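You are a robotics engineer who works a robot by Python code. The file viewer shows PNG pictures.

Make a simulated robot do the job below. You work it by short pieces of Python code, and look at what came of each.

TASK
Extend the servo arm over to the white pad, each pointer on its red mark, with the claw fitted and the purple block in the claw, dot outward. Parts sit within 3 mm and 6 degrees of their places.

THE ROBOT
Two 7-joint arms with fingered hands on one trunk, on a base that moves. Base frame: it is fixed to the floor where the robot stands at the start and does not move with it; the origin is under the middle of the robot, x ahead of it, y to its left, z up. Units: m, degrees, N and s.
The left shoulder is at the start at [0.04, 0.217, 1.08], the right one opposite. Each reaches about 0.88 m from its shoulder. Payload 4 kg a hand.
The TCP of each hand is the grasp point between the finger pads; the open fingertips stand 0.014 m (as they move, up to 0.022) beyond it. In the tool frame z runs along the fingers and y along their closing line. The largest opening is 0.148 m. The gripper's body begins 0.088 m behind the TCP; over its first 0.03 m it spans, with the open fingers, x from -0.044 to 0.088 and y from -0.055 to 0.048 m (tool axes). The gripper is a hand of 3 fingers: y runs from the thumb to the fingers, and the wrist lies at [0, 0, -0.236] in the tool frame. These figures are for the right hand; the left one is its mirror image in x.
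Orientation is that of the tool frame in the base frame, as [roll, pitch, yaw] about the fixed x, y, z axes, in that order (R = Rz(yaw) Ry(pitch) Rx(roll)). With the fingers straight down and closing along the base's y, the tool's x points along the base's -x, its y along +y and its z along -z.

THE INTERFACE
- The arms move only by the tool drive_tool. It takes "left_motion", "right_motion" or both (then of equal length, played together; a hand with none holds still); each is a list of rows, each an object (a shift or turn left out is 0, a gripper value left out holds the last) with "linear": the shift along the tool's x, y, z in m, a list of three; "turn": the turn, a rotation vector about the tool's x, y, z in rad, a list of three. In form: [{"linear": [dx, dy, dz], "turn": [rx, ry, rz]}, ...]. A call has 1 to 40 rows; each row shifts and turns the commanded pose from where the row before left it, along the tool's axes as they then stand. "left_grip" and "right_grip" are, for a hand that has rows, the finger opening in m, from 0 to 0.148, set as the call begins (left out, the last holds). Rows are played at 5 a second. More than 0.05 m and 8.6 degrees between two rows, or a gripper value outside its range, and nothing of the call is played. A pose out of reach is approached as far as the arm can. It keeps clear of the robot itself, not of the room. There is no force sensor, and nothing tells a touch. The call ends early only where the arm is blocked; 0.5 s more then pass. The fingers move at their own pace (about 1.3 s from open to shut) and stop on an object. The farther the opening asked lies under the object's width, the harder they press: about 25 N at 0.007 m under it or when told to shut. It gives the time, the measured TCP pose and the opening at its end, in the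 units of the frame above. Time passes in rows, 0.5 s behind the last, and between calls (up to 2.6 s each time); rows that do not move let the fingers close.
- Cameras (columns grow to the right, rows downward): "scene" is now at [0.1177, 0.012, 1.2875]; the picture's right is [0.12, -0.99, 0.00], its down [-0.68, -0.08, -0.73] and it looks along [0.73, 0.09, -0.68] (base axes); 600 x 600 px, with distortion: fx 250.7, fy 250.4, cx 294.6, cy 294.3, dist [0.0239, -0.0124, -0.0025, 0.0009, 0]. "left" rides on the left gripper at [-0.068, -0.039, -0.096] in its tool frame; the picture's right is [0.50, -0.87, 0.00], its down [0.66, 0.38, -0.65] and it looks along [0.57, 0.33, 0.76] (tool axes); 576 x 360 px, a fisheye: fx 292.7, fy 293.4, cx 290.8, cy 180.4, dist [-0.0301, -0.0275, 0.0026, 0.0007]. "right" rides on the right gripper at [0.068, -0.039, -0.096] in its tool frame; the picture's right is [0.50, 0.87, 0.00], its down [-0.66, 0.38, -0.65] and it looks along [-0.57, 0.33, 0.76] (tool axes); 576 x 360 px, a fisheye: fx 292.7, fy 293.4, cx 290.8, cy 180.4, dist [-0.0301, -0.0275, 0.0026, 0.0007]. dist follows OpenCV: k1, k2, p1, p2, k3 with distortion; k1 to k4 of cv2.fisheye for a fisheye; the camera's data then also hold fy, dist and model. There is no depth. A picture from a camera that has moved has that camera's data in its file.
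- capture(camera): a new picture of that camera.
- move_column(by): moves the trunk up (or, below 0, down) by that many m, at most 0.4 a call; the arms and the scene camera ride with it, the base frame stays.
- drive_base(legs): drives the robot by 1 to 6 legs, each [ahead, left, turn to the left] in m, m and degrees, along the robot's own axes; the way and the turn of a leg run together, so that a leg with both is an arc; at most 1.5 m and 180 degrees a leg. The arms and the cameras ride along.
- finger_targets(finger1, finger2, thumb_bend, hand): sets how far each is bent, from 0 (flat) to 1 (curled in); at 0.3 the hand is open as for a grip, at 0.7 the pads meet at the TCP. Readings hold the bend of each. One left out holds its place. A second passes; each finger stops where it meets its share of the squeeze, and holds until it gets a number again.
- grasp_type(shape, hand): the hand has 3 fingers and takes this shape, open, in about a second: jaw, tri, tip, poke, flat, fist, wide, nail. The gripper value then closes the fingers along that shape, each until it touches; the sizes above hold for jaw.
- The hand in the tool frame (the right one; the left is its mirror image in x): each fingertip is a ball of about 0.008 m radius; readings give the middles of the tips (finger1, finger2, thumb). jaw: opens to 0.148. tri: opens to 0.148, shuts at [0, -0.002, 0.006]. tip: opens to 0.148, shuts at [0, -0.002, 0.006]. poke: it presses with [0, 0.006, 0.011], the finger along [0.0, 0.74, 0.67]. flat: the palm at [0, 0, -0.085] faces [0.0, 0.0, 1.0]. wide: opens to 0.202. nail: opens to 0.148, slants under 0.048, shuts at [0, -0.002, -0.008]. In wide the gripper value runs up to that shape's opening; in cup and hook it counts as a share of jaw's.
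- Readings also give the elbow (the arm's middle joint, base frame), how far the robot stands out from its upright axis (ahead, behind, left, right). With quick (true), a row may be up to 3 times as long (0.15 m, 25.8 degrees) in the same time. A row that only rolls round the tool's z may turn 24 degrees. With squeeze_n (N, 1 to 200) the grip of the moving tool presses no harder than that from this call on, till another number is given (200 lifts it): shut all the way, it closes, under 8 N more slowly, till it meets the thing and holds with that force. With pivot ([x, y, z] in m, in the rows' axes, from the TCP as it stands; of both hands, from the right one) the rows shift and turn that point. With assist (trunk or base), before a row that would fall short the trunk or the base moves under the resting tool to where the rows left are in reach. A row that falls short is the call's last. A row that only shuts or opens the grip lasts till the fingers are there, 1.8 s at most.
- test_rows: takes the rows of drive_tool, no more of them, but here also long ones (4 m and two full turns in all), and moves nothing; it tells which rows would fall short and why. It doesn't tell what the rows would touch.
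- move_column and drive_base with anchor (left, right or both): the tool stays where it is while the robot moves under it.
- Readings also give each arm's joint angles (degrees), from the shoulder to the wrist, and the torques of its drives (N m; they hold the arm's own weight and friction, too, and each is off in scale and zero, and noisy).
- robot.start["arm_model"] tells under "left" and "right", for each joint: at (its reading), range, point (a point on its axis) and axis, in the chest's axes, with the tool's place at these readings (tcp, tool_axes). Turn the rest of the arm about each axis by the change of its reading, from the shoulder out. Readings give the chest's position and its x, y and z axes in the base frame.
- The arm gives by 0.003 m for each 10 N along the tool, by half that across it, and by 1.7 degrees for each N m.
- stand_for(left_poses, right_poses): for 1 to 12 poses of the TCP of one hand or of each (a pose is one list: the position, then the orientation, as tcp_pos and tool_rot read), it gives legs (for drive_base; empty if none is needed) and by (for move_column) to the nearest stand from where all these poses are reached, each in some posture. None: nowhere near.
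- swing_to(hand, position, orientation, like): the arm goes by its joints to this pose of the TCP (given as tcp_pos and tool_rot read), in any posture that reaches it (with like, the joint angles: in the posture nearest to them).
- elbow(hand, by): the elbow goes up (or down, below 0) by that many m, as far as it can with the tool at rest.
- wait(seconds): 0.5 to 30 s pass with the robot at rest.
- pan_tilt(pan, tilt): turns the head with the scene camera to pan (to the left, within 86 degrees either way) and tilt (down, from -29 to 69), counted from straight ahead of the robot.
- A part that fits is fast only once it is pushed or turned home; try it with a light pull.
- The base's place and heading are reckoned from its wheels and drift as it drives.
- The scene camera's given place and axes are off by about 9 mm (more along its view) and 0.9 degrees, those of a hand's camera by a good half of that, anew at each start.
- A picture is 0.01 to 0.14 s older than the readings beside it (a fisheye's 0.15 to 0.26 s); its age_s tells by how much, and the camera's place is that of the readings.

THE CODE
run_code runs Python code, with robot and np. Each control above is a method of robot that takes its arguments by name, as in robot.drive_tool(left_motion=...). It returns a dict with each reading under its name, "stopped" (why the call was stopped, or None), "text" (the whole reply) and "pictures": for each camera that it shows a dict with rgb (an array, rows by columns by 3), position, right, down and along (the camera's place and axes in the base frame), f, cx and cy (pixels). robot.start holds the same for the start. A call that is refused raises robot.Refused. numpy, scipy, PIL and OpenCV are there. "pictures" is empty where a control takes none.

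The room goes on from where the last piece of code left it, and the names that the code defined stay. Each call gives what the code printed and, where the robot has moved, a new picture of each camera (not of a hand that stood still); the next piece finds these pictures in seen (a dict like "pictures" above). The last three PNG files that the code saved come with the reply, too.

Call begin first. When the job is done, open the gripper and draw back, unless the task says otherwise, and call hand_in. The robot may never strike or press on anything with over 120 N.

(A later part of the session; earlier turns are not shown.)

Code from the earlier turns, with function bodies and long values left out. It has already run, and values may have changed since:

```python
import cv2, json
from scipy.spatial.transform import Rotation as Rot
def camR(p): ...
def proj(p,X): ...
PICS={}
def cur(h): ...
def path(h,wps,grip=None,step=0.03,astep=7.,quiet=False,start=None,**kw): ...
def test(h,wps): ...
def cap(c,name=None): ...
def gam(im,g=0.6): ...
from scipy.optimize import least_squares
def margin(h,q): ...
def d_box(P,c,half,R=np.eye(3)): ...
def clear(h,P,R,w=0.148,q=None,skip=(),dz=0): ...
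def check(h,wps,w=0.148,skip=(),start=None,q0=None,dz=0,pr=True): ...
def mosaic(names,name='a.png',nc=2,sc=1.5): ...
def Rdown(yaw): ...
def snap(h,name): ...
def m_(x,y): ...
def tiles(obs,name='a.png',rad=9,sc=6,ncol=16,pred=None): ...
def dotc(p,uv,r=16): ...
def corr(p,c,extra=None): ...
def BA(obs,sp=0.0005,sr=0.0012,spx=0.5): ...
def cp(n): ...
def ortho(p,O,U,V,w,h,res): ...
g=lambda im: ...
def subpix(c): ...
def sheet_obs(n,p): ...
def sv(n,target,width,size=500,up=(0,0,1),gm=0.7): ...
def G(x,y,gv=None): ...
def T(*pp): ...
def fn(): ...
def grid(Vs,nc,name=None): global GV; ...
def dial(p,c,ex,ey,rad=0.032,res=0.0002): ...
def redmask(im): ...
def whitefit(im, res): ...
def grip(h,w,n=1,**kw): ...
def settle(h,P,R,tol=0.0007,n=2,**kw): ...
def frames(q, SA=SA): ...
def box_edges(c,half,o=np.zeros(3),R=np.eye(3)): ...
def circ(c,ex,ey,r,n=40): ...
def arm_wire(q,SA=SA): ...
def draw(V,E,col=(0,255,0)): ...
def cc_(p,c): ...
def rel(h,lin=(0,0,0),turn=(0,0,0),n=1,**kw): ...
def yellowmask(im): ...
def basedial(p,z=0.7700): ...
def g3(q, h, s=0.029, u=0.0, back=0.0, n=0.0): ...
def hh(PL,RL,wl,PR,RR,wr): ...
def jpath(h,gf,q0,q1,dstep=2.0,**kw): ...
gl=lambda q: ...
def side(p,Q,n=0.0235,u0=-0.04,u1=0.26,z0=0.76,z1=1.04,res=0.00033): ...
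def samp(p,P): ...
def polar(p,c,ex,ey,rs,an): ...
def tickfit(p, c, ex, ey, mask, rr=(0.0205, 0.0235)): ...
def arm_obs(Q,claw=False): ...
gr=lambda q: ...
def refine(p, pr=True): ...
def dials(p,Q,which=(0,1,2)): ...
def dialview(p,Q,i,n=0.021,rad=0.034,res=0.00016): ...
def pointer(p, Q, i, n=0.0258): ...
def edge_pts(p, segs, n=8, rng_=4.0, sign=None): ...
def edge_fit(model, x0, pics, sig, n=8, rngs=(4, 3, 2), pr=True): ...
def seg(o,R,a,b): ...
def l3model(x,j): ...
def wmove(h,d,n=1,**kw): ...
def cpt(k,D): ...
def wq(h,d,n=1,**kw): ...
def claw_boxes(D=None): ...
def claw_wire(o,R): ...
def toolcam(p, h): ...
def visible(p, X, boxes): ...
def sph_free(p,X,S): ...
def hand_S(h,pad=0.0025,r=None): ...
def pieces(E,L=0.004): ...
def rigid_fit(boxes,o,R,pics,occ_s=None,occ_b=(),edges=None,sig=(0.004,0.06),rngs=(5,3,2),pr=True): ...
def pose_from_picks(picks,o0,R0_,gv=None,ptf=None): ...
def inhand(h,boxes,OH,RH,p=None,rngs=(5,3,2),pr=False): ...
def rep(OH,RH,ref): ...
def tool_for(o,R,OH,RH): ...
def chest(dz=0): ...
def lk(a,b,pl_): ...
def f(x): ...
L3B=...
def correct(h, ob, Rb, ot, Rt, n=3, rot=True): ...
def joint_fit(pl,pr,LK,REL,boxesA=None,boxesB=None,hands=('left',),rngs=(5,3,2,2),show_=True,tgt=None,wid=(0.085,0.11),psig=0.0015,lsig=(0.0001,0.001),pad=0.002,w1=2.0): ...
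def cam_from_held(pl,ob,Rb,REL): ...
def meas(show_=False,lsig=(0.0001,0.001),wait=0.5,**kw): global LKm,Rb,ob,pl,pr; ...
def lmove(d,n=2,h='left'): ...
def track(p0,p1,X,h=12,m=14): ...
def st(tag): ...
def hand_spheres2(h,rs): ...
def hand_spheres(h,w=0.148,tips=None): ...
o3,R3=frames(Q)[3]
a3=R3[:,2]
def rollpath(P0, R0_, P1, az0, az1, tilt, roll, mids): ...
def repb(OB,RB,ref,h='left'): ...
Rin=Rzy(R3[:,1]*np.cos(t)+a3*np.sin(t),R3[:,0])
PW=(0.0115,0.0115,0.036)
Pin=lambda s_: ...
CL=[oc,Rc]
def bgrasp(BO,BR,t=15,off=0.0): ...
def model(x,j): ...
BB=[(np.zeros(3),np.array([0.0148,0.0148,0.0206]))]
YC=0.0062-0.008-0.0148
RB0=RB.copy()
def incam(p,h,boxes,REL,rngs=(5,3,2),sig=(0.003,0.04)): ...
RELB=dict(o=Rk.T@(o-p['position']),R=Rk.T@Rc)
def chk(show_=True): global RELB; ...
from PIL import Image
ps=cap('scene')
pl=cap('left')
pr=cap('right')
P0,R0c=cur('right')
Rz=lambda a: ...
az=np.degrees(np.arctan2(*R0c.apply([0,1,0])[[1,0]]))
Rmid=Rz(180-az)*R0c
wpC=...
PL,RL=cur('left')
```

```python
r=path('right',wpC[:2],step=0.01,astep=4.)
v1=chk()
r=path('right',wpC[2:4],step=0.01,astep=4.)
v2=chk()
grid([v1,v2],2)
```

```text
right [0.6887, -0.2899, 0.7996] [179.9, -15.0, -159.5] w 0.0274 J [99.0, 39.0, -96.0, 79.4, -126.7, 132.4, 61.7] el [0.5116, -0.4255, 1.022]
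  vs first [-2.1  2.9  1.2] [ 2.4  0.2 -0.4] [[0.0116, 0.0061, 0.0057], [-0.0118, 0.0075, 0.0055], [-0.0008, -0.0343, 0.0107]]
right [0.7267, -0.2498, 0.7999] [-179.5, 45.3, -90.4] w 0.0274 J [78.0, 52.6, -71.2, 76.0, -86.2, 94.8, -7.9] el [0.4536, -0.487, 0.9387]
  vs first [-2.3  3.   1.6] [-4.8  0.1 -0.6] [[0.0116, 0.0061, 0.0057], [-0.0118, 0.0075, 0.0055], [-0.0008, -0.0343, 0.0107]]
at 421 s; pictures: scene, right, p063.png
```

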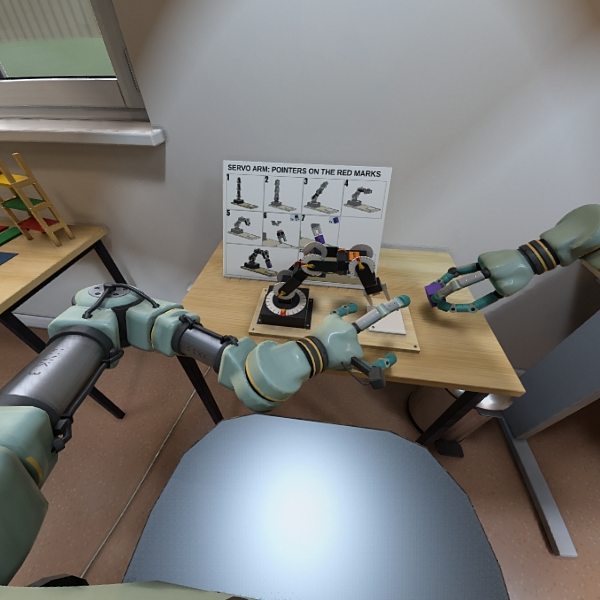

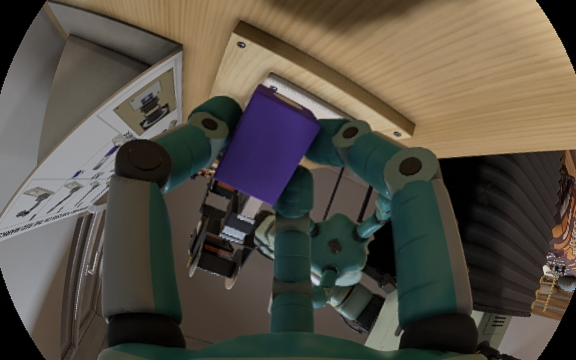

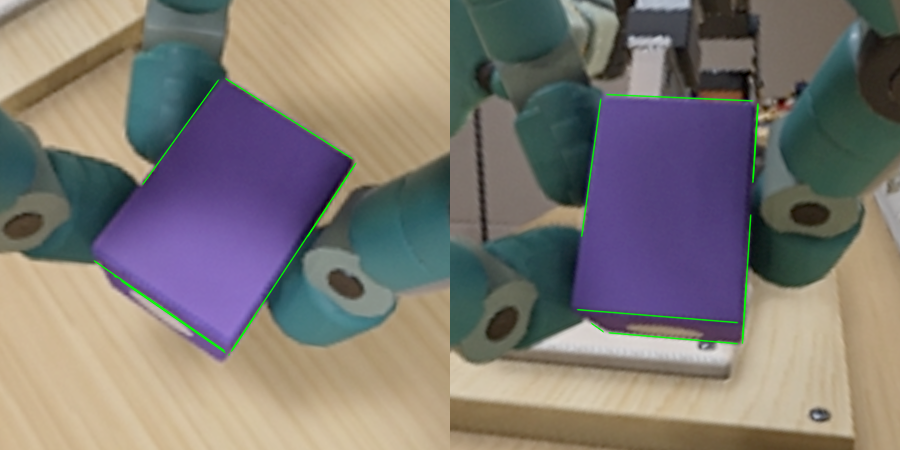

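```python
r=path('right',[(Pin(0.145)+[0,-0.055,0.022],Rin)],step=0.008,astep=4.)
pr=cc_(snap('right','ri0'),'R');pl=cc_(cap('left','li0'),'L')
P,R=cur('right');ob=P+R.apply([-0.0014,-0.0165,0.008]);Rb=R.as_matrix()@RB0
print(ob,Rb.round(3))
EB=np.array([e for c,h in BB for e in box_edges(c,h)])
EC=np.array([e for c,h in claw_boxes() for e in box_edges(c,h)])
t=(ob+CL[0]+CL[1][:,2]*0.05)/2
W=np.concatenate([EB@Rb.T+ob,EC@CL[1].T+CL[0]])
grid([draw(sv(pl,t,0.13,750,gm=0.6),W),draw(sv(pr,t,0.15,750,gm=0.6),W)],2)
```

```text
right [0.6917, -0.1935, 0.7929] [-179.8, 45.3, -90.0] w 0.0277 J [74.2, 53.6, -68.9, 91.1, -86.8, 85.5, 7.1] el [0.4439, -0.4936, 0.9277]
[ 0.7082 -0.1871  0.7882] [[ 1.     0.004 -0.012]
 [-0.002 -0.872 -0.49 ]
 [-0.012  0.49  -0.872]]
at 424 s; pictures: scene, right, p064.png
```

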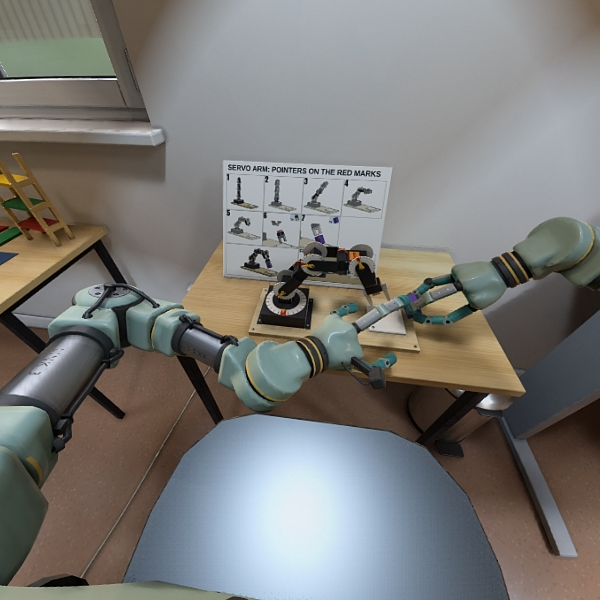

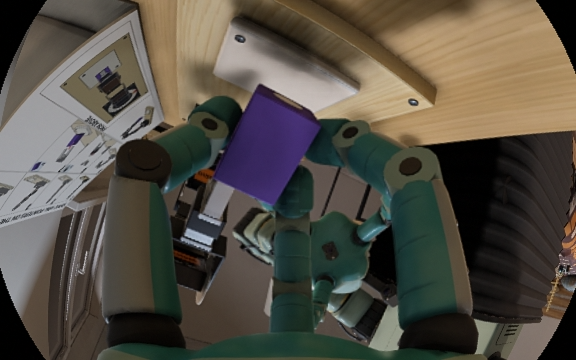

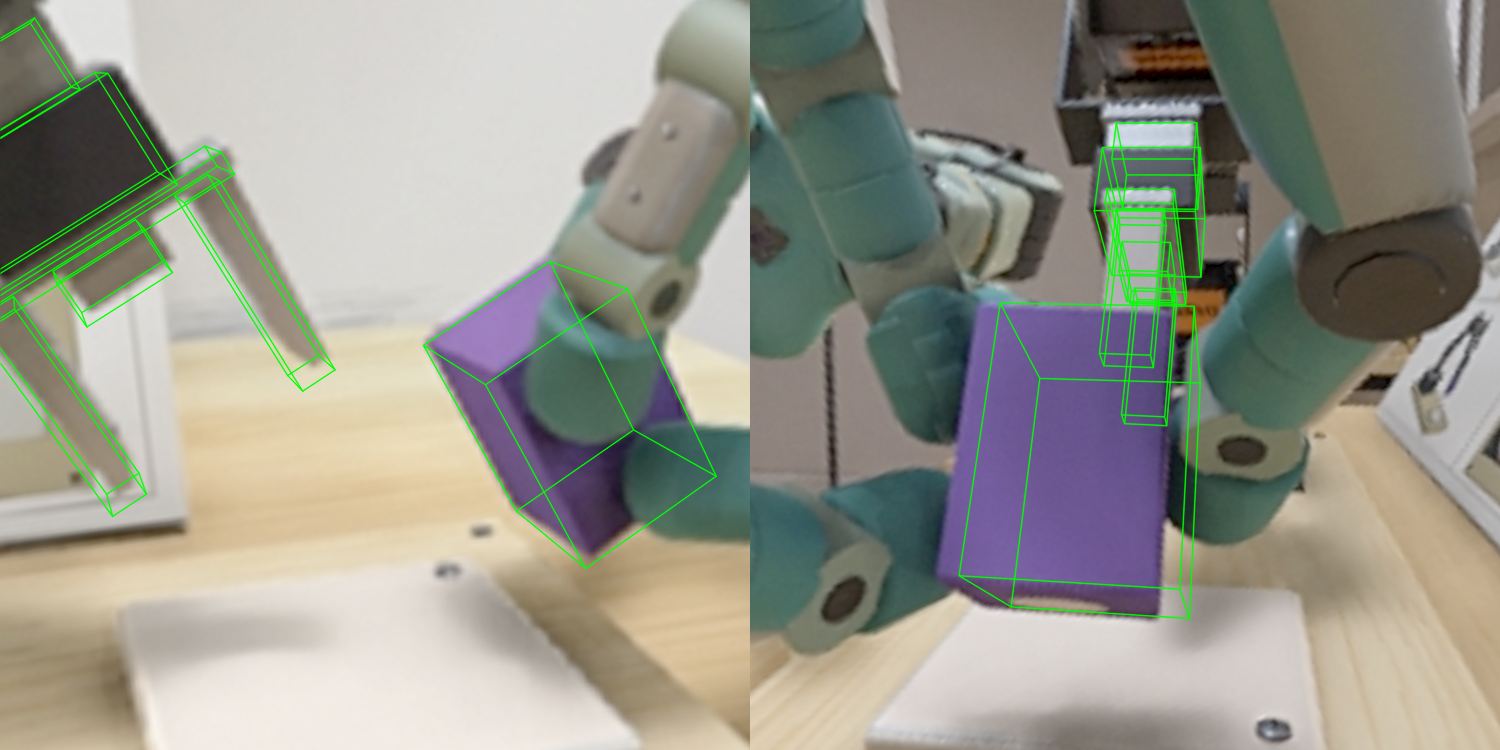

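```python
print(L3B)
grid([sv(pl,ob,0.08,750,gm=0.6),sv(pr,ob,0.08,750,gm=0.6)],2)
```

```text
[(array([0.    , 0.    , 0.0425]), array([0.0248, 0.012 , 0.0012])), (array([0.    , 0.    , 0.0458]), array([0.012 , 0.012 , 0.0021])), (array([0.    , 0.    , 0.0527]), array([0.0034, 0.0034, 0.0048])), (array([-0.0236,  0.    ,  0.034 ]), array([0.0012, 0.012 , 0.0085])), (array([0.0236, 0.    , 0.034 ]), array([0.0012, 0.012 , 0.0085]))]
at 424 s; pictures: p065.png
```

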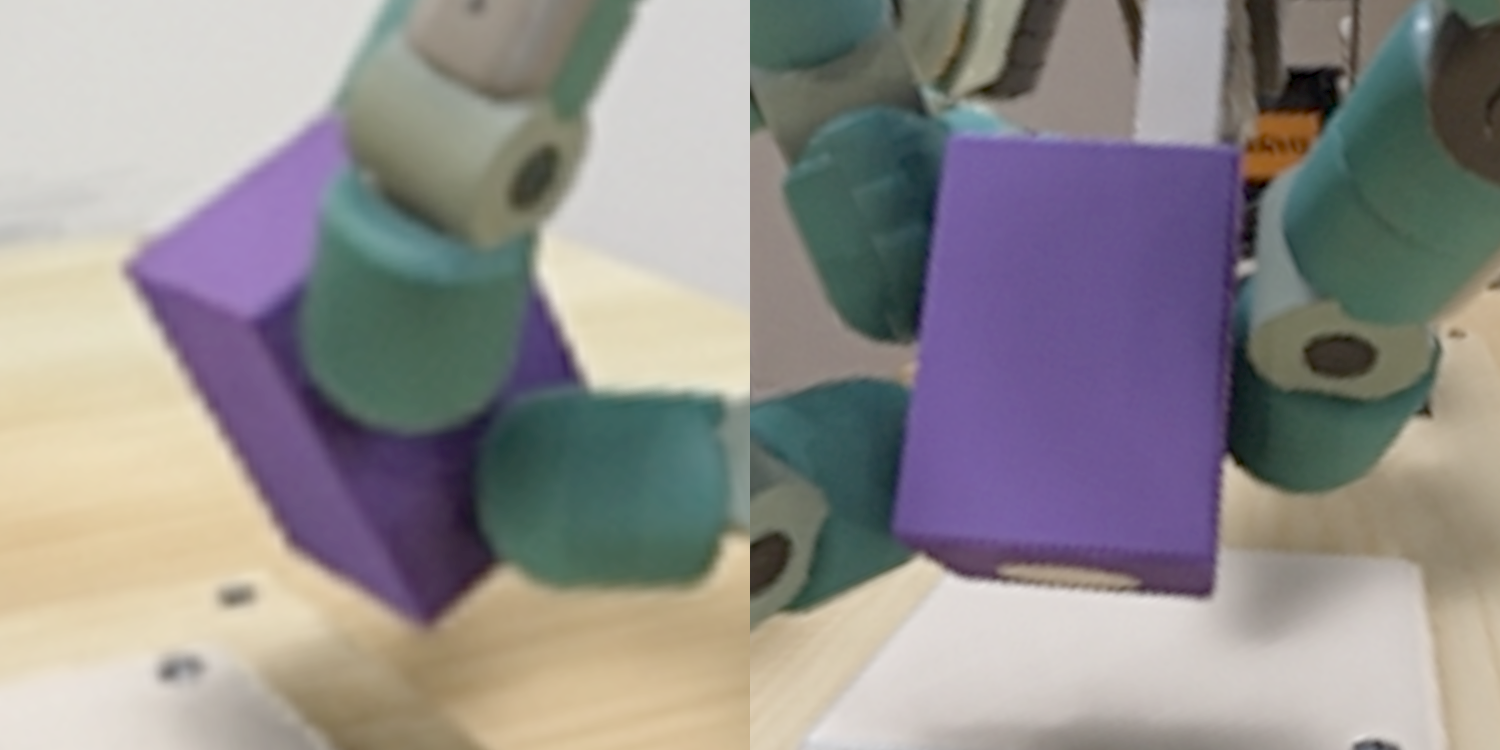

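```python
Vl=sv(pl,ob,0.08,750,gm=0.6);Vr=sv(pr,ob,0.08,750,gm=0.6)
hb=BB[0][1]
obs=[(Vl,(-1,1,-1),(125,265)),(Vl,(1,1,-1),(255,318)),(Vl,(1,1,1),(425,630)),(Vl,(-1,1,1),(290,547)),
 (Vr,(1,-1,-1),(200,138)),(Vr,(-1,-1,-1),(488,150)),(Vr,(1,-1,1),(143,535)),(Vr,(-1,-1,1),(463,555)),(Vr,(-1,1,1),(462,597)),(Vr,(1,1,1),(205,578))]
Rb=Rb@np.diag([-1,-1,1.])
def f(x):
    R=Rb@Rot.from_rotvec(x[3:6]).as_matrix();o=ob+x[:3]
    return np.r_[np.concatenate([(proj(V,[o+R@(hb*np.array(s))+(x[6:9] if V is Vr else 0)])[0]-uv)/3 for V,s,uv in obs]),x[6:9]/0.002]
sol=least_squares(f,np.zeros(9),x_scale=[.001]*3+[.01]*3+[.001]*3);print((sol.x[:3]*1e3).round(1),np.degrees(sol.x[3:6]).round(1),(sol.x[6:]*1e3).round(1),(sol.fun[:20]*3).round(0))
ob1=ob+sol.x[:3];Rb1=Rb@Rot.from_rotvec(sol.x[3:6]).as_matrix()
def claw_edges():
    B=claw_boxes();return pieces([e for c,h in B for e in box_edges(c,h)],0.003)
def fit2(pl,pr,CLk,BLk,xr=None,rngs=(4,3,2,2),csig=(0.002,0.02),bsig=(0.002,0.03),psig=(0.0015,0.005),show_=True,wid=(0.085,0.10),wire=True):
    CB=claw_boxes();EA=claw_edges();EB=pieces([e for c,h in BB for e in box_edges(c,h)],0.002)
    S=np.vstack([hand_S(h,0.002) for h in ('left','right')]);x=np.zeros(18)
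    if xr is not None:x[12:]=xr
    cc=np.array([0,0,0.04])
    def poses(x):
        Ra=CLk[1]@Rot.from_rotvec(x[3:6]).as_matrix();oa=CLk[0]+CLk[1]@(x[:3]+cc)-Ra@cc
        return oa,Ra,BLk[0]+BLk[1]@x[6:9],BLk[1]@Rot.from_rotvec(x[9:12]).as_matrix(),corr(pr,x[12:])
    Rk0=camR(corr(pr,np.zeros(6)));sig=np.repeat([csig[0],csig[1],bsig[0],bsig[1],psig[0],psig[1]],3)
    for rg in rngs:
        oa,Ra,ob,Rb,cr=poses(x);bx=[(c,h,oa,Ra) for c,h in CB]+[(c,h,ob,Rb) for c,h in BB]
        def vis(p,E,o,R,S):m=(E@R.T+o).mean(1);return E[visible(p,m,bx)&sph_free(p,m,S)]
        Sr=S.copy()
        sel=[(vis(p,EA,oa,Ra,S),vis(p,EB,ob,Rb,S)) for p in (pl,cr)]
        def model(x,j):
            oa,Ra,ob,Rb,cr=poses(x);W=np.concatenate([sel[j][0]@Ra.T+oa,sel[j][1]@Rb.T+ob])
            return W if j==0 else (W-cr['position'])@camR(cr)@Rk0.T+pr['position']
        M=[edge_pts(p,model(x,j),1,rg) for j,p in enumerate((pl,pr))]
        def f(x):
            r=[]
            for j,p in enumerate((pl,pr)):
                Sg=model(x,j);P=Sg[[m[0] for m in M[j]]].mean(1);e=((proj(p,P)-np.array([m[2] for m in M[j]]))*np.array([m[3] for m in M[j]])).sum(1)/0.6
                r.append(np.sign(e)*np.sqrt(2.25*np.log1p(e*e/2.25)))
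            return np.r_[np.concatenate(r),x/sig]
        x=least_squares(f,x,x_scale=sig).x
    oa,Ra,ob,Rb,cr=poses(x);d=Ra.T@(ob-oa);rv=np.degrees(Rot.from_matrix(Ra.T@Rb).as_rotvec());top=Ra.T@(ob-Rb[:,2]*0.0206-oa)
    print('block in claw mm',(d*1e3).round(1),'top',(top*1e3).round(1),'deg',rv.round(1),'| claw moved',(x[:3]*1e3).round(1),np.degrees(x[3:6]).round(1),'| cam',(x[12:15]*1e3).round(1),np.degrees(x[15:]).round(2),[len(m) for m in M])
    if show_:
        t=(ob+oa+Ra[:,2]*0.05)/2;Vs=[sv(pl,t,wid[0],750,gm=0.6),sv(pr,t,wid[1],750,gm=0.6)]
        if wire:Vs=[draw(V,model(x,j)) for j,V in enumerate(Vs)]
        grid(Vs,2)
    return [oa,Ra],[ob,Rb],x[12:]
CL1,BL1,xr=fit2(pl,pr,[CL[0]+CL[1]@[0,-0.001,-0.001],CL[1]],[ob1,Rb1],rngs=(5,4,3,2,2),wid=(0.14,0.14))
print(CL1,BL1)
```

```text
[ 1.1 -1.   1.1] [-0.7 -0.7 -4. ] [-5.3  1.9 -1.8] [-5. -1. -3. -0.  6.  0.  2.  3. -3. -2. -1. -2.  2.  2. -1.  4.  2. -2.
  3. -2.]
block in claw mm [ -3.3 -55.3 105.4] top [ -3.1 -55.4  84.8] deg [-0.1 -0.5 -5.9] | claw moved [-2.  -0.5 -0.2] [-0.3 -0.3  0.6] | cam [-0.7  0.4 -1.6] [-0.01 -0.47 -0.19] [317, 229]
[array([ 0.7103, -0.088 ,  0.8535]), array([[-0.9995,  0.0196, -0.0243],
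       [ 0.0291,  0.8706, -0.4912],
       [ 0.0115, -0.4917, -0.8707]])] [array([ 0.71 , -0.188,  0.789]), array([[-0.9965, -0.0836, -0.0148],
       [-0.0656,  0.8693, -0.49  ],
       [ 0.0538, -0.4872, -0.8717]])]
at 424 s; pictures: p066.png
```

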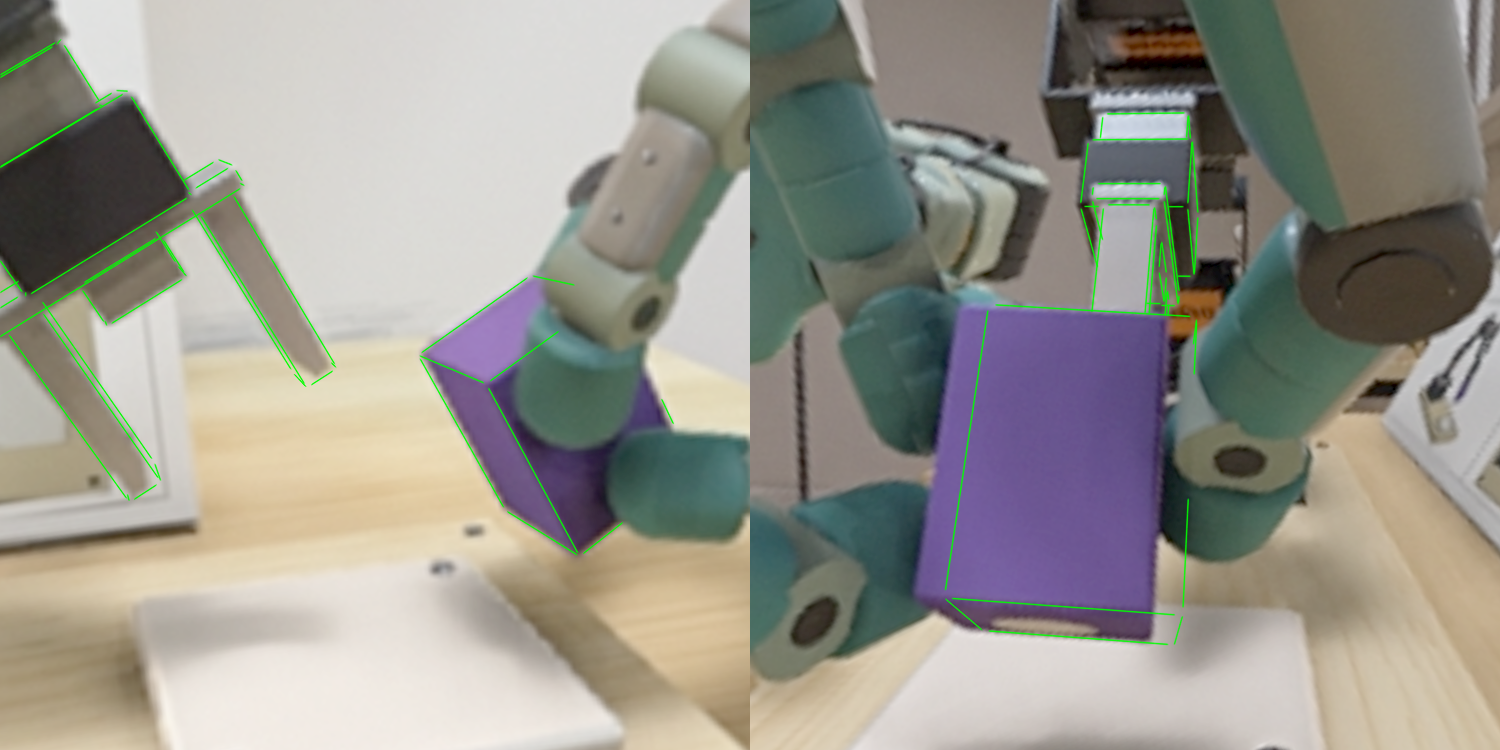

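```python
def f(x):
    R=Rb@Rot.from_rotvec(x[3:6]).as_matrix();o=ob+x[:3];h=hb+x[9:12]
    return np.r_[np.concatenate([(proj(V,[o+R@(h*np.array(s))+(x[6:9] if V is Vr else 0)])[0]-uv)/3 for V,s,uv in obs]),x[6:9]/0.0007,x[9:]/0.002]
sol=least_squares(f,np.zeros(12),x_scale=[.001]*3+[.01]*3+[.001]*6);print((sol.x[:3]*1e3).round(1),np.degrees(sol.x[3:6]).round(1),(sol.x[6:9]*1e3).round(1),'size',((hb+sol.x[9:])*2e3).round(1),(sol.fun[:20]*3).round(0))
ob1=ob+sol.x[:3];Rb1=Rb@Rot.from_rotvec(sol.x[3:6]).as_matrix()
CL1,BL1,xr=fit2(pl,pr,CL1,[ob1,Rb1],rngs=(4,3,2,2),wid=(0.12,0.12))
print(CL1,BL1)
```

```text
[-2.   0.3  2. ] [-1.1 -0.4 -3.8] [-1.8 -1.4 -2.3] size [29.1 29.5 40.1] [-2.  1. -1.  1.  5.  0.  2.  3. -3. -0.  0. -0.  1. -0. -1.  3.  2. -4.
  5. -4.]
block in claw mm [  0.4 -55.  103.5] top [  0.7 -55.2  82.9] deg [-0.7 -0.8 -5.1] | claw moved [-0.3  0.1  0.1] [-0.1  0.1 -0.1] | cam [-0.2 -1.8  0.2] [-0.58 -0.79 -0.24] [316, 225]
[array([ 0.7107, -0.088 ,  0.8534]), array([[-0.9995,  0.0183, -0.0268],
       [ 0.0291,  0.8713, -0.4899],
       [ 0.0144, -0.4904, -0.8714]])] [array([ 0.7066, -0.1866,  0.7902]), array([[-0.9975, -0.0706, -0.0128],
       [-0.0559,  0.8758, -0.4795],
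       [ 0.0451, -0.4774, -0.8776]])]
at 424 s; pictures: p067.png
```

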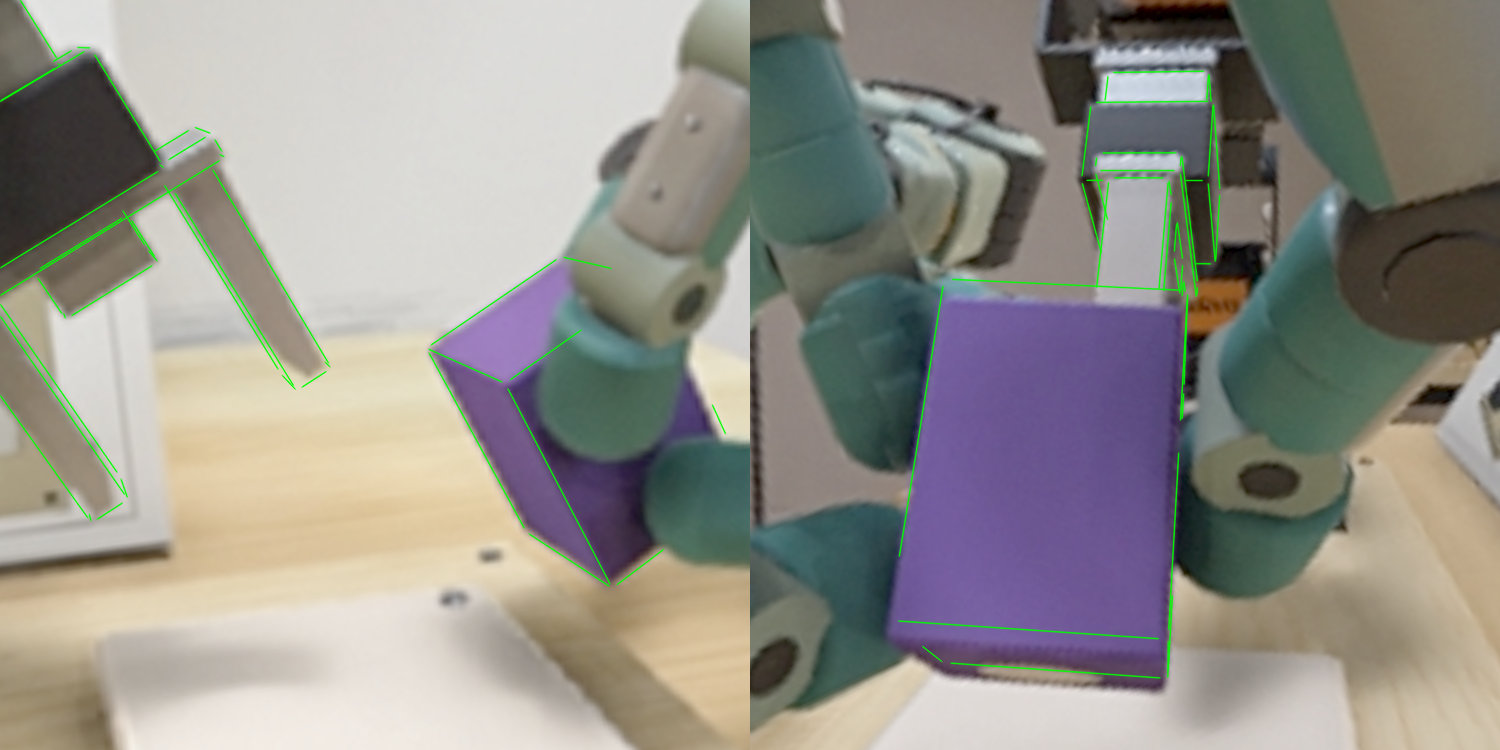

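```python
def fit2(pl,pr,CLk,BLk,xr=None,rngs=(4,3,2,2),csig=(0.002,0.02),bsig=(0.002,0.03),psig=(0.003,0.012),show_=True,wid=(0.085,0.10),wire=True,pts=None,dims=False):
    global BB
    CB=claw_boxes();EA=claw_edges();h0=BB[0][1].copy();EB=pieces([e for c,h in BB for e in box_edges(c,h)],0.002)
    S=np.vstack([hand_S(h,0.002) for h in ('left','right')]);x=np.zeros(21)
    if xr is not None:x[12:18]=xr
    cc=np.array([0,0,0.04])
    def poses(x):
        Ra=CLk[1]@Rot.from_rotvec(x[3:6]).as_matrix();oa=CLk[0]+CLk[1]@(x[:3]+cc)-Ra@cc
        return oa,Ra,BLk[0]+BLk[1]@x[6:9],BLk[1]@Rot.from_rotvec(x[9:12]).as_matrix(),corr(pr,x[12:18])
    Rk0=camR(corr(pr,np.zeros(6)));sig=np.repeat([csig[0],csig[1],bsig[0],bsig[1],psig[0],psig[1],0.0005 if dims else 1e-6],3)
    for it,rg in enumerate(rngs):
        oa,Ra,ob,Rb,cr=poses(x);bx=[(c,h,oa,Ra) for c,h in CB]+[(c,h,ob,Rb) for c,h in BB]
        def vis(p,E,o,R,S):m=(E@R.T+o).mean(1);return E[visible(p,m,bx)&sph_free(p,m,S)]
        sel=[(vis(p,EA,oa,Ra,S),vis(p,EB,ob,Rb,S)) for p in (pl,cr)]
        usep=pts is not None and it==0
        if usep:sel=[(a,b[:0]) for a,b in sel]
        def tr(W,cr,j):return W if j==0 else (W-cr['position'])@camR(cr)@Rk0.T+pr['position']
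        def model(x,j):
            oa,Ra,ob,Rb,cr=poses(x);return tr(np.concatenate([sel[j][0]@Ra.T+oa,(sel[j][1]*(1+x[18:]/h0))@Rb.T+ob]),cr,j)
        M=[edge_pts(p,model(x,j),1,rg) for j,p in enumerate((pl,pr))]
        def f(x):
            r=[]
            for j,p in enumerate((pl,pr)):
                Sg=model(x,j);P=Sg[[m[0] for m in M[j]]].mean(1);e=((proj(p,P)-np.array([m[2] for m in M[j]]))*np.array([m[3] for m in M[j]])).sum(1)/0.6
                r.append(np.sign(e)*np.sqrt(2.25*np.log1p(e*e/2.25)))
            if usep:
                oa,Ra,ob,Rb,cr=poses(x)
                for V,j,s,uv in pts:r.append((proj(V,tr(np.array([ob+Rb@((h0+x[18:])*np.array(s))]),cr,j))[0]-uv)/2)
            return np.r_[np.concatenate(r),x/sig]
        x=least_squares(f,x,x_scale=sig).x
    oa,Ra,ob,Rb,cr=poses(x);d=Ra.T@(ob-oa);rv=np.degrees(Rot.from_matrix(Ra.T@Rb).as_rotvec());top=Ra.T@(ob-Rb[:,2]*h0[2]-oa)
    print('block in claw mm',(d*1e3).round(1),'top',(top*1e3).round(1),'deg',rv.round(1),'| claw moved',(x[:3]*1e3).round(1),np.degrees(x[3:6]).round(1),'| cam',(x[12:15]*1e3).round(1),np.degrees(x[15:18]).round(2),[len(m) for m in M])
    if dims:print('size',((h0+x[18:])*2e3).round(2))
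    if show_:
        t=(ob+oa+Ra[:,2]*0.05)/2;Vs=[sv(pl,t,wid[0],750,gm=0.6),sv(pr,t,wid[1],750,gm=0.6)]
        if wire:Vs=[draw(V,model(x,j)) for j,V in enumerate(Vs)]
        grid(Vs,2)
    return [oa,Ra],[ob,Rb],x[12:18]
pts=[(V,int(V is Vr),s,uv) for V,s,uv in obs]
CL1,BL1,xr=fit2(pl,pr,CL1,BL1,rngs=(3,2,2,2),wid=(0.12,0.12),pts=pts,dims=True)
```

```text
block in claw mm [  1.2 -53.8 103.1] top [  1.3 -54.   82.5] deg [-0.5 -0.1 -5.4] | claw moved [ 0.6 -0.1 -0.2] [ 0.1 -0.4  0.1] | cam [-1.2  0.1  5.2] [-0.56 -0.82  0.05] [319, 267]
size [29.19 28.09 39.81]
at 424 s; pictures: p068.png
```

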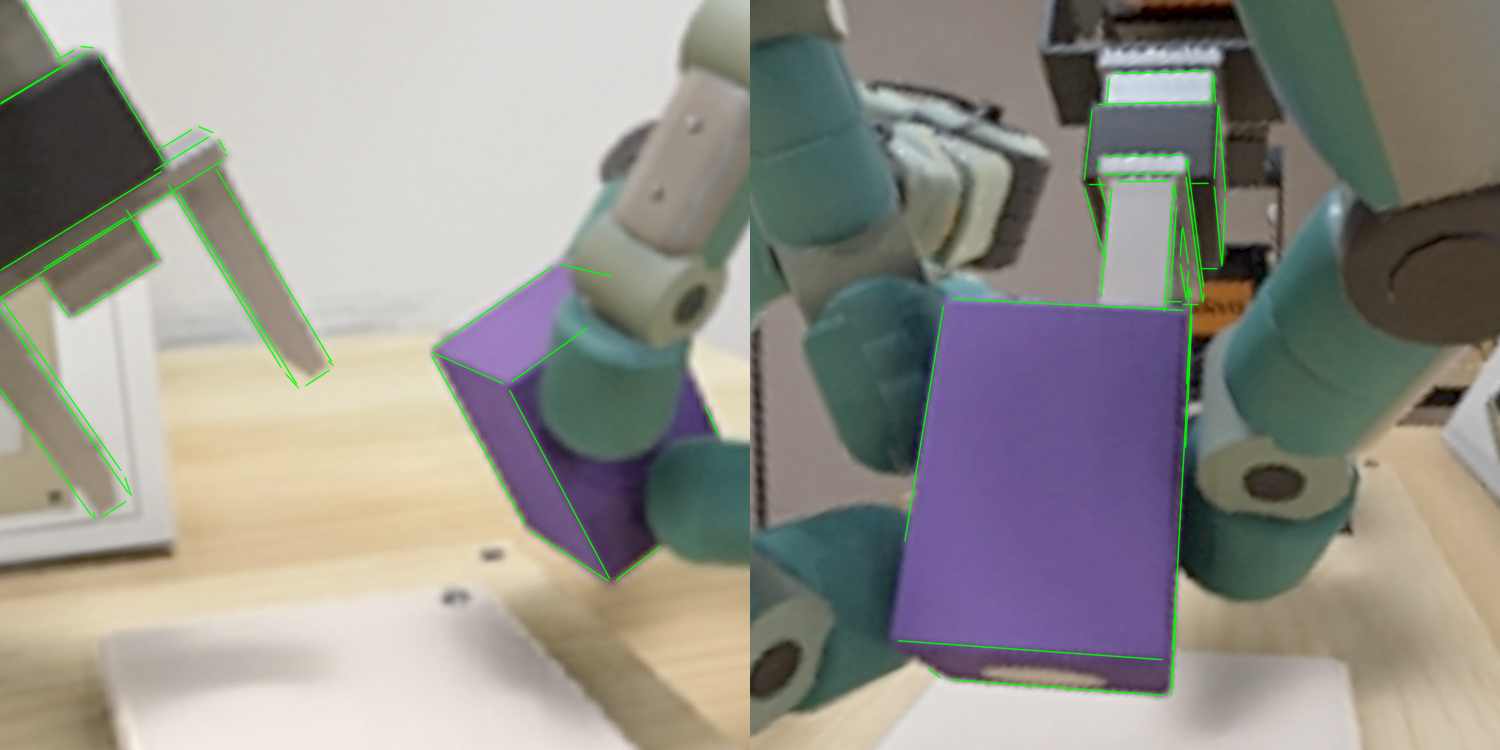

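```python
BB=[(np.zeros(3),np.array([0.01465,0.01465,0.0200]))]
CL1,BL1,xr=fit2(pl,pr,CL1,BL1,xr=xr,rngs=(2,2,2),show_=False)
def aim(d,rot=(0,0,0),n=4):
    global BL1
    ot=CL1[0]+CL1[1]@(np.array(d)*1e-3);Rt=CL1[1]@Rot.from_rotvec(np.radians(rot)).as_matrix()
    correct('right',BL1[0],BL1[1],ot,Rt,n=n);BL1=[ot,Rt]
def meas(name=None,**kw):
    global CL1,BL1,xr,pl,pr
    pr=cc_(snap('right',name),'R');pl=cc_(cap('left',name and name+'L'),'L')
    CL1,BL1,xr=fit2(pl,pr,CL1,BL1,xr=xr,**kw)
aim([0,-25,97],(0,0,-0.5),n=8)
meas('ri1',wid=(0.11,0.11))
```

```text
block in claw mm [  0.8 -54.4 103.4] top [  1.  -54.6  83.4] deg [-0.4 -0.5 -5.3] | claw moved [-0.5  0.   0.1] [ 0.   0.3 -0.2] | cam [-2.   0.9  3.2] [-0.16 -0.6   0.08] [316, 272]
right [0.6942, -0.1617, 0.7832] [-177.4, 44.8, -92.6] w 0.0277 J [72.1, 52.6, -68.2, 97.5, -90.8, 77.0, 19.5] el [0.4463, -0.4884, 0.9186]
block in claw mm [ -0.1 -24.3  96.6] top [ -0.4 -24.2  76.6] deg [0.3 0.8 0. ] | claw moved [ 0.8 -0.1 -0.1] [ 0.1 -0.5  0.8] | cam [2.9 3.8 3.4] [ 0.3  -1.66 -0.3 ] [302, 277]
at 426 s; pictures: scene, right, p069.png
```

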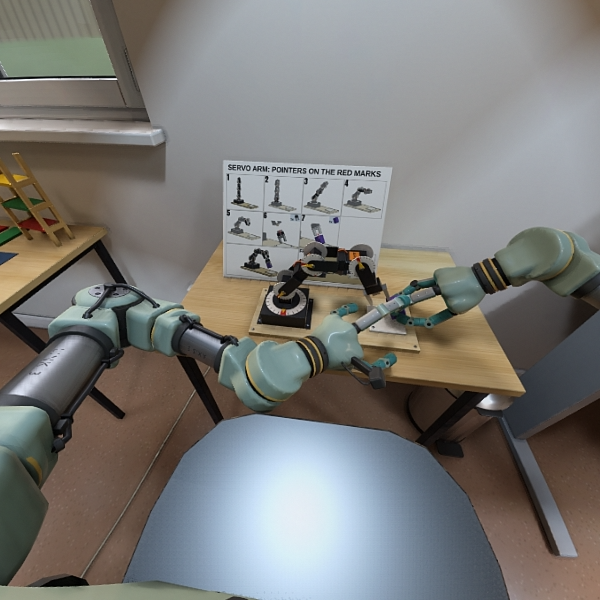

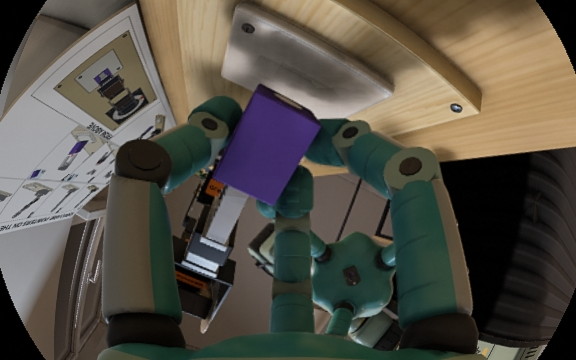

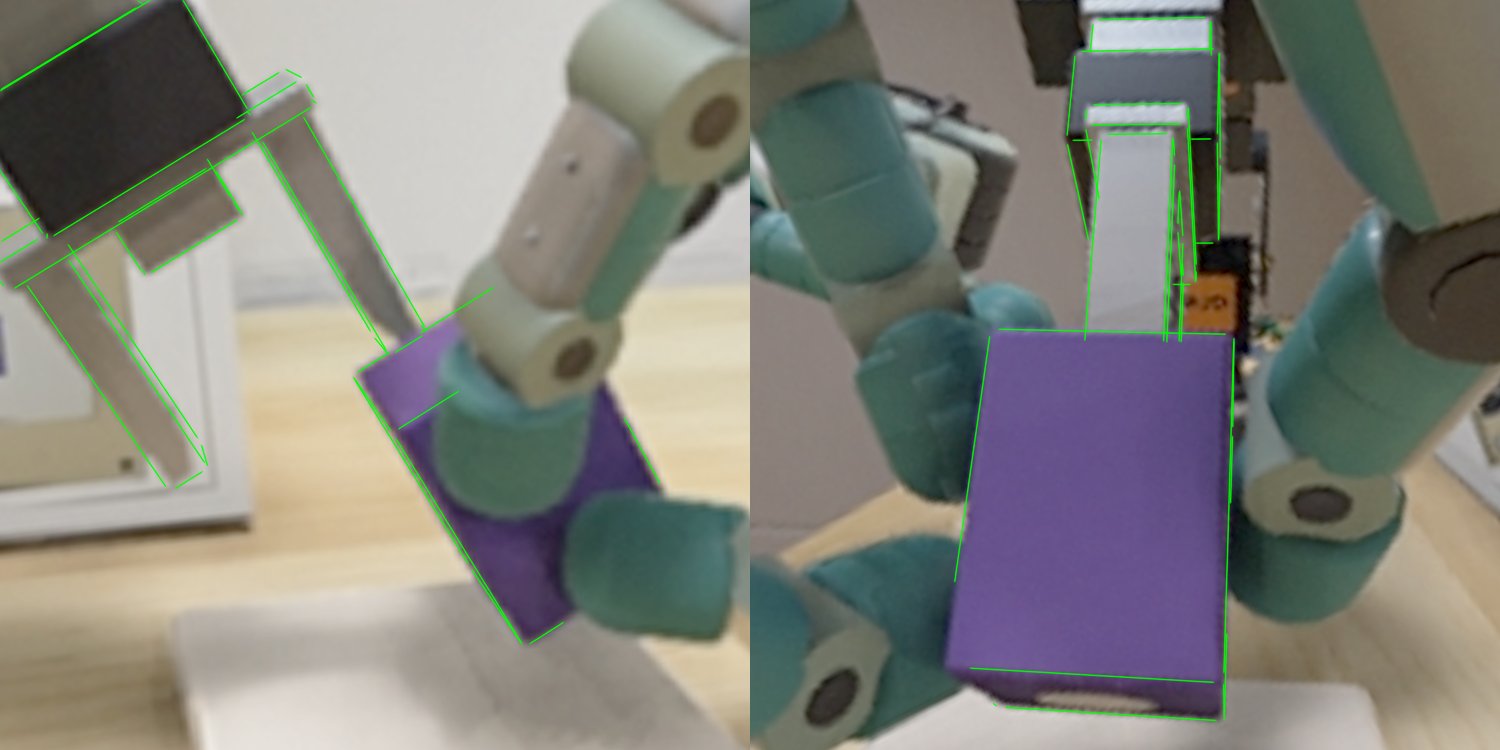

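```python
aim([0,0,94],(0,0,0),n=8)
meas('ri2',wid=(0.10,0.11))
```

```text
right [0.6927, -0.1411, 0.7736] [-176.9, 44.8, -92.2] w 0.0277 J [71.0, 50.5, -68.5, 98.8, -92.7, 74.4, 23.0] el [0.4544, -0.4819, 0.9091]
block in claw mm [-0.6 -1.5 94.3] top [-1.5 -2.1 74.3] deg [-1.7  2.5  0.3] | claw moved [ 1.1  0.2 -0.1] [ 0.  -0.  -1.8] | cam [-0.4  1.   3.1] [-0.81 -0.55  0.17] [257, 280]
at 429 s; pictures: scene, right, p070.png
```

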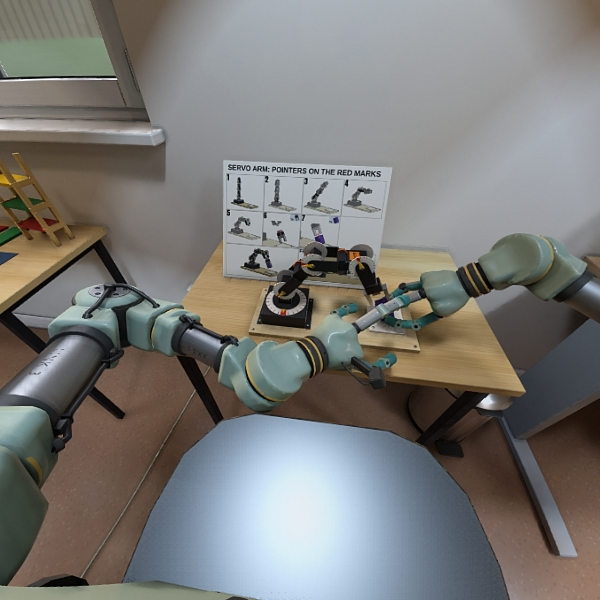

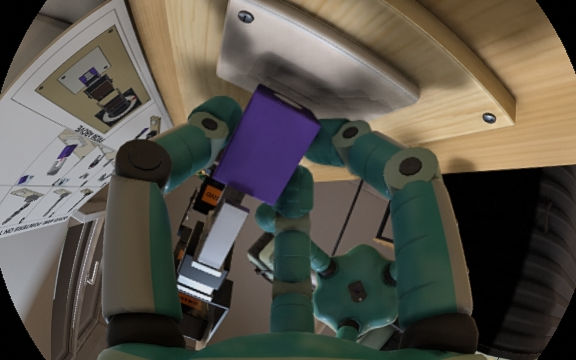

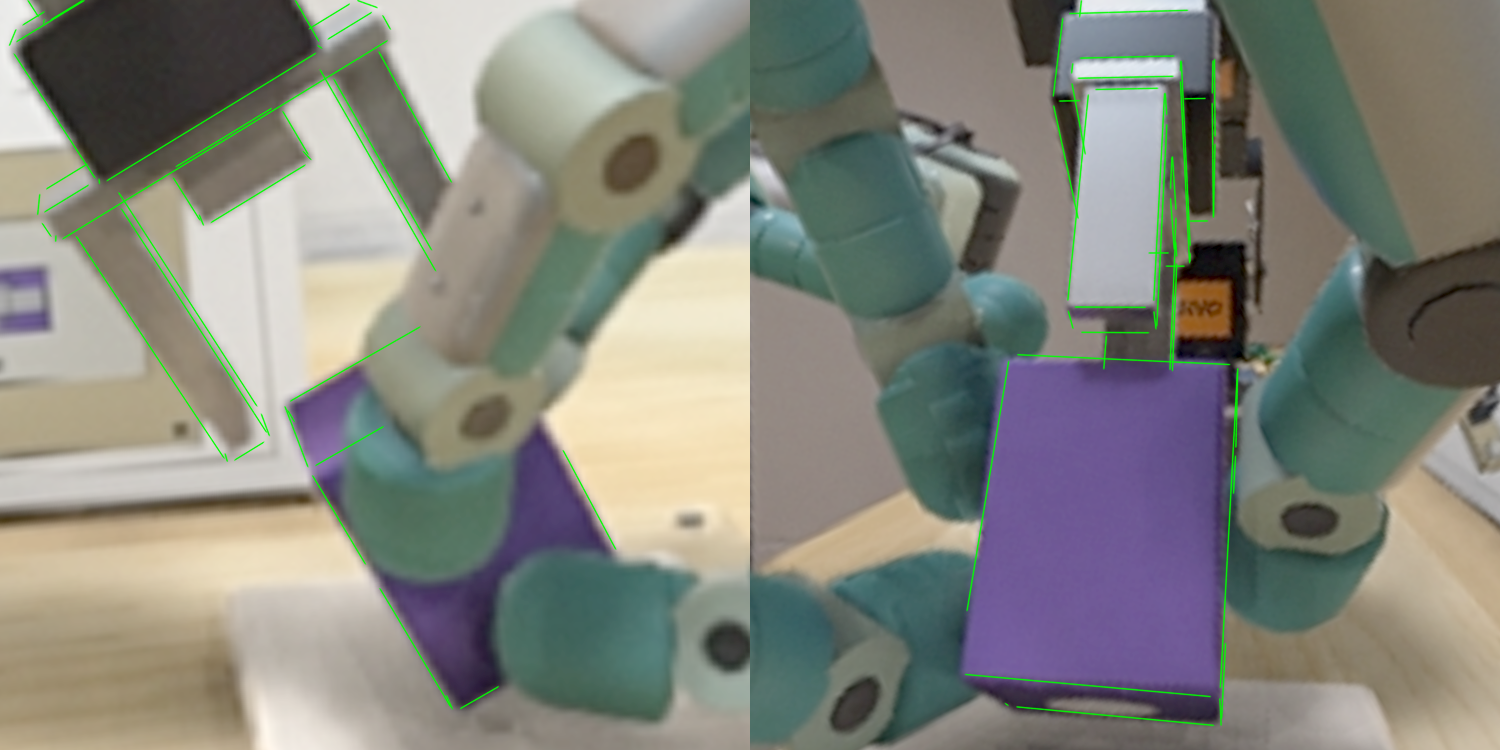

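```python
CLs=[CL1[0],CL1[1]]
# refit claw alone in the unobstructed left picture + first right picture
CLa,BLa,xra=fit2(cc_(PICS['li0'],'L'),cc_(PICS['ri0'],'R'),CL1,[ob1,Rb1],rngs=(3,2,2,2),pts=pts,show_=False)
print(CLa[0],CLa[1].round(3))
CL1,BL1,xr=fit2(pl,pr,CLa,[BL1[0],CLa[1]],xr=xr,csig=(0.0003,0.002),bsig=(0.002,0.005),rngs=(3,2,2,2),show_=False)
t=CL1[0]+CL1[1]@[0,0.004,0.075]
V=sv(pl,t,0.075,800,up=-CL1[1][:,2],gm=0.6);V2=sv(pr,CL1[0]+CL1[1]@[0,-0.015,0.075],0.075,800,up=-CL1[1][:,2],gm=0.6)
grid([V,V2],2)
print(CL1[1].T@(pl['position']-CL1[0]),CL1[1].T@(pr['position']-CL1[0]))
```

```text
block in claw mm [ -0.3 -54.9 103.3] top [  0.1 -55.1  83.3] deg [-0.6 -1.1 -5.7] | claw moved [-1.3 -0.2  0.1] [-0.4  0.4  1.4] | cam [-1.8 -0.5  2.6] [-0.71 -0.56 -0.76] [318, 184]
[ 0.7098 -0.0881  0.8537] [[-0.999  0.026 -0.022]
 [ 0.033  0.873 -0.487]
 [ 0.006 -0.488 -0.873]]
block in claw mm [-0.2 -1.8 94.7] top [-0.3 -2.  74.7] deg [-0.4  0.2 -0.2] | claw moved [-0.1  0.   0.1] [ 0.1 -0.1 -0. ] | cam [1.2 1.9 1.8] [-0.04 -1.46 -0.04] [260, 284]
[ 0.1935 -0.0037  0.0021] [-0.0177 -0.1267  0.1333]
at 429 s; pictures: p071.png
```

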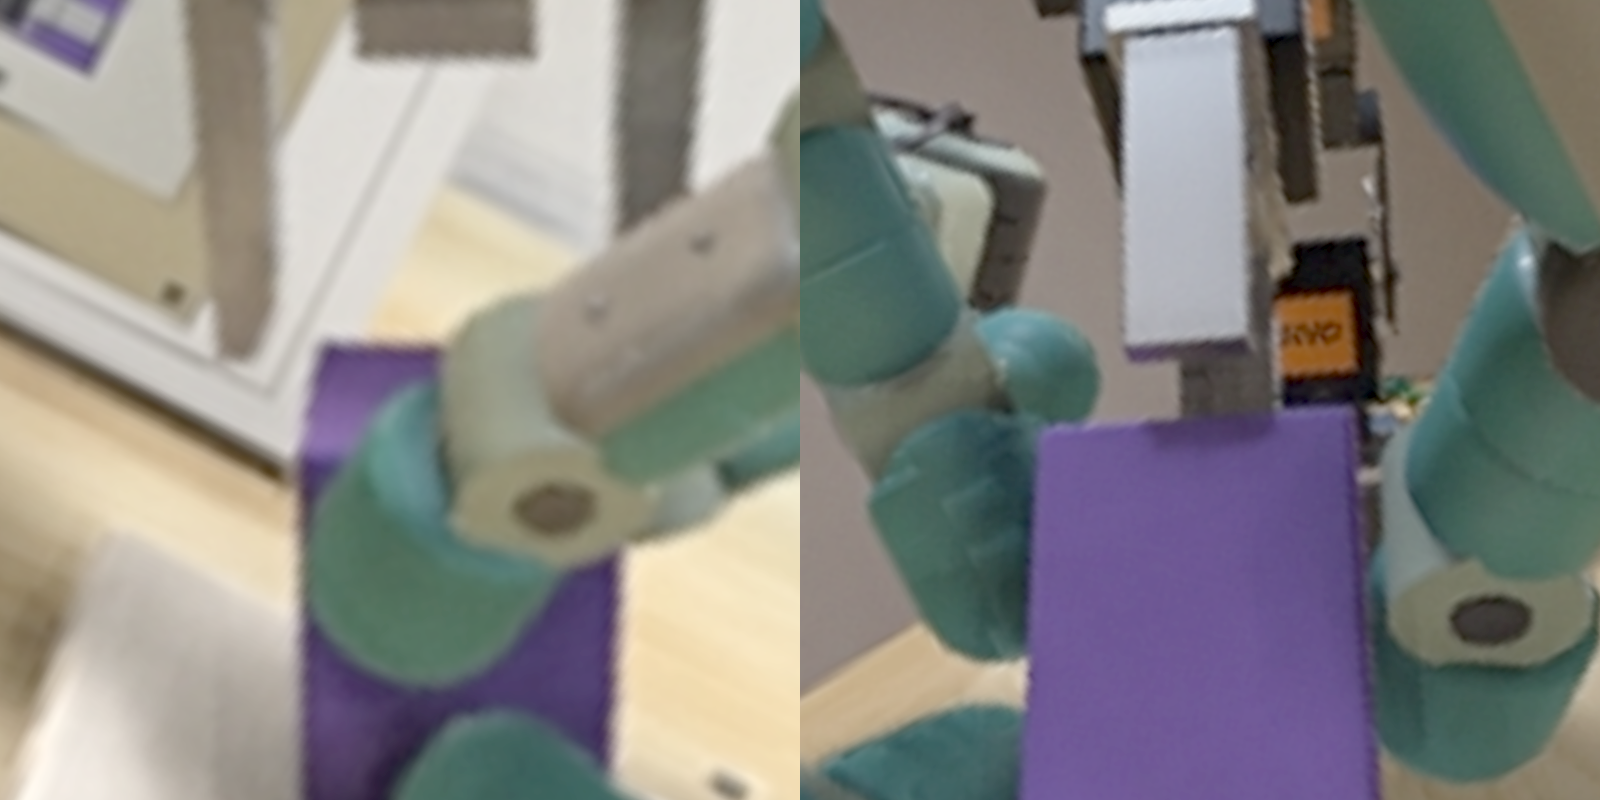

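```python
def rect(p,o,R,ax,val,ur,vr,s=10,gm=0.6,marks=()):
    # plane: claw axis ax = val (mm); horizontal = other axis, vertical = z
    us=np.arange(ur[0],ur[1],1/s*np.sign(ur[1]-ur[0]));vs=np.arange(vr[0],vr[1],1/s);U,Vv=np.meshgrid(us,vs)
    X=np.zeros(U.shape+(3,));X[...,ax]=val;X[...,1-ax]=U;X[...,2]=Vv
    uv=proj(p,X.reshape(-1,3)*1e-3@R.T+o).reshape(U.shape+(2,)).astype(np.float32)
    im=np.ascontiguousarray(gam(cv2.remap(p['rgb'],uv[...,0],uv[...,1],cv2.INTER_CUBIC),gm))
    for m in range(int(min(ur))//5*5+5,int(max(ur)),5):
        c=int(abs(m-ur[0])*s);cv2.line(im,(c,0),(c,12),(255,0,0),1);cv2.putText(im,str(m),(c-10,26),0,0.4,(255,0,0),1)
    for m in range(int(vr[0])//5*5+5,int(vr[1]),5):
        c=int((m-vr[0])*s);cv2.line(im,(0,c),(12,c),(255,0,0),1);cv2.putText(im,str(m),(14,c+4),0,0.4,(255,0,0),1)
    for m in marks:
        c=int(round(abs(m-ur[0])*s));im[::3,c]=(0,255,0)
    return im
def rects(vr=(28,118),s=9):
    ims=[rect(pl,*CL1,0,v,(28,-28),vr,s,marks=(-14.65,14.65)) for v in (5.4,14.65)]+[rect(pr,*CL1,1,-14.65,(28,-28),vr,s,marks=(-14.65,14.65))]
    global NI
    NI=globals().get('NI',0)+1;Image.fromarray(np.hstack(ims)).save('rect%d.png'%NI)
rects()
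```

```text
at 429 s; pictures: rect1.png
```

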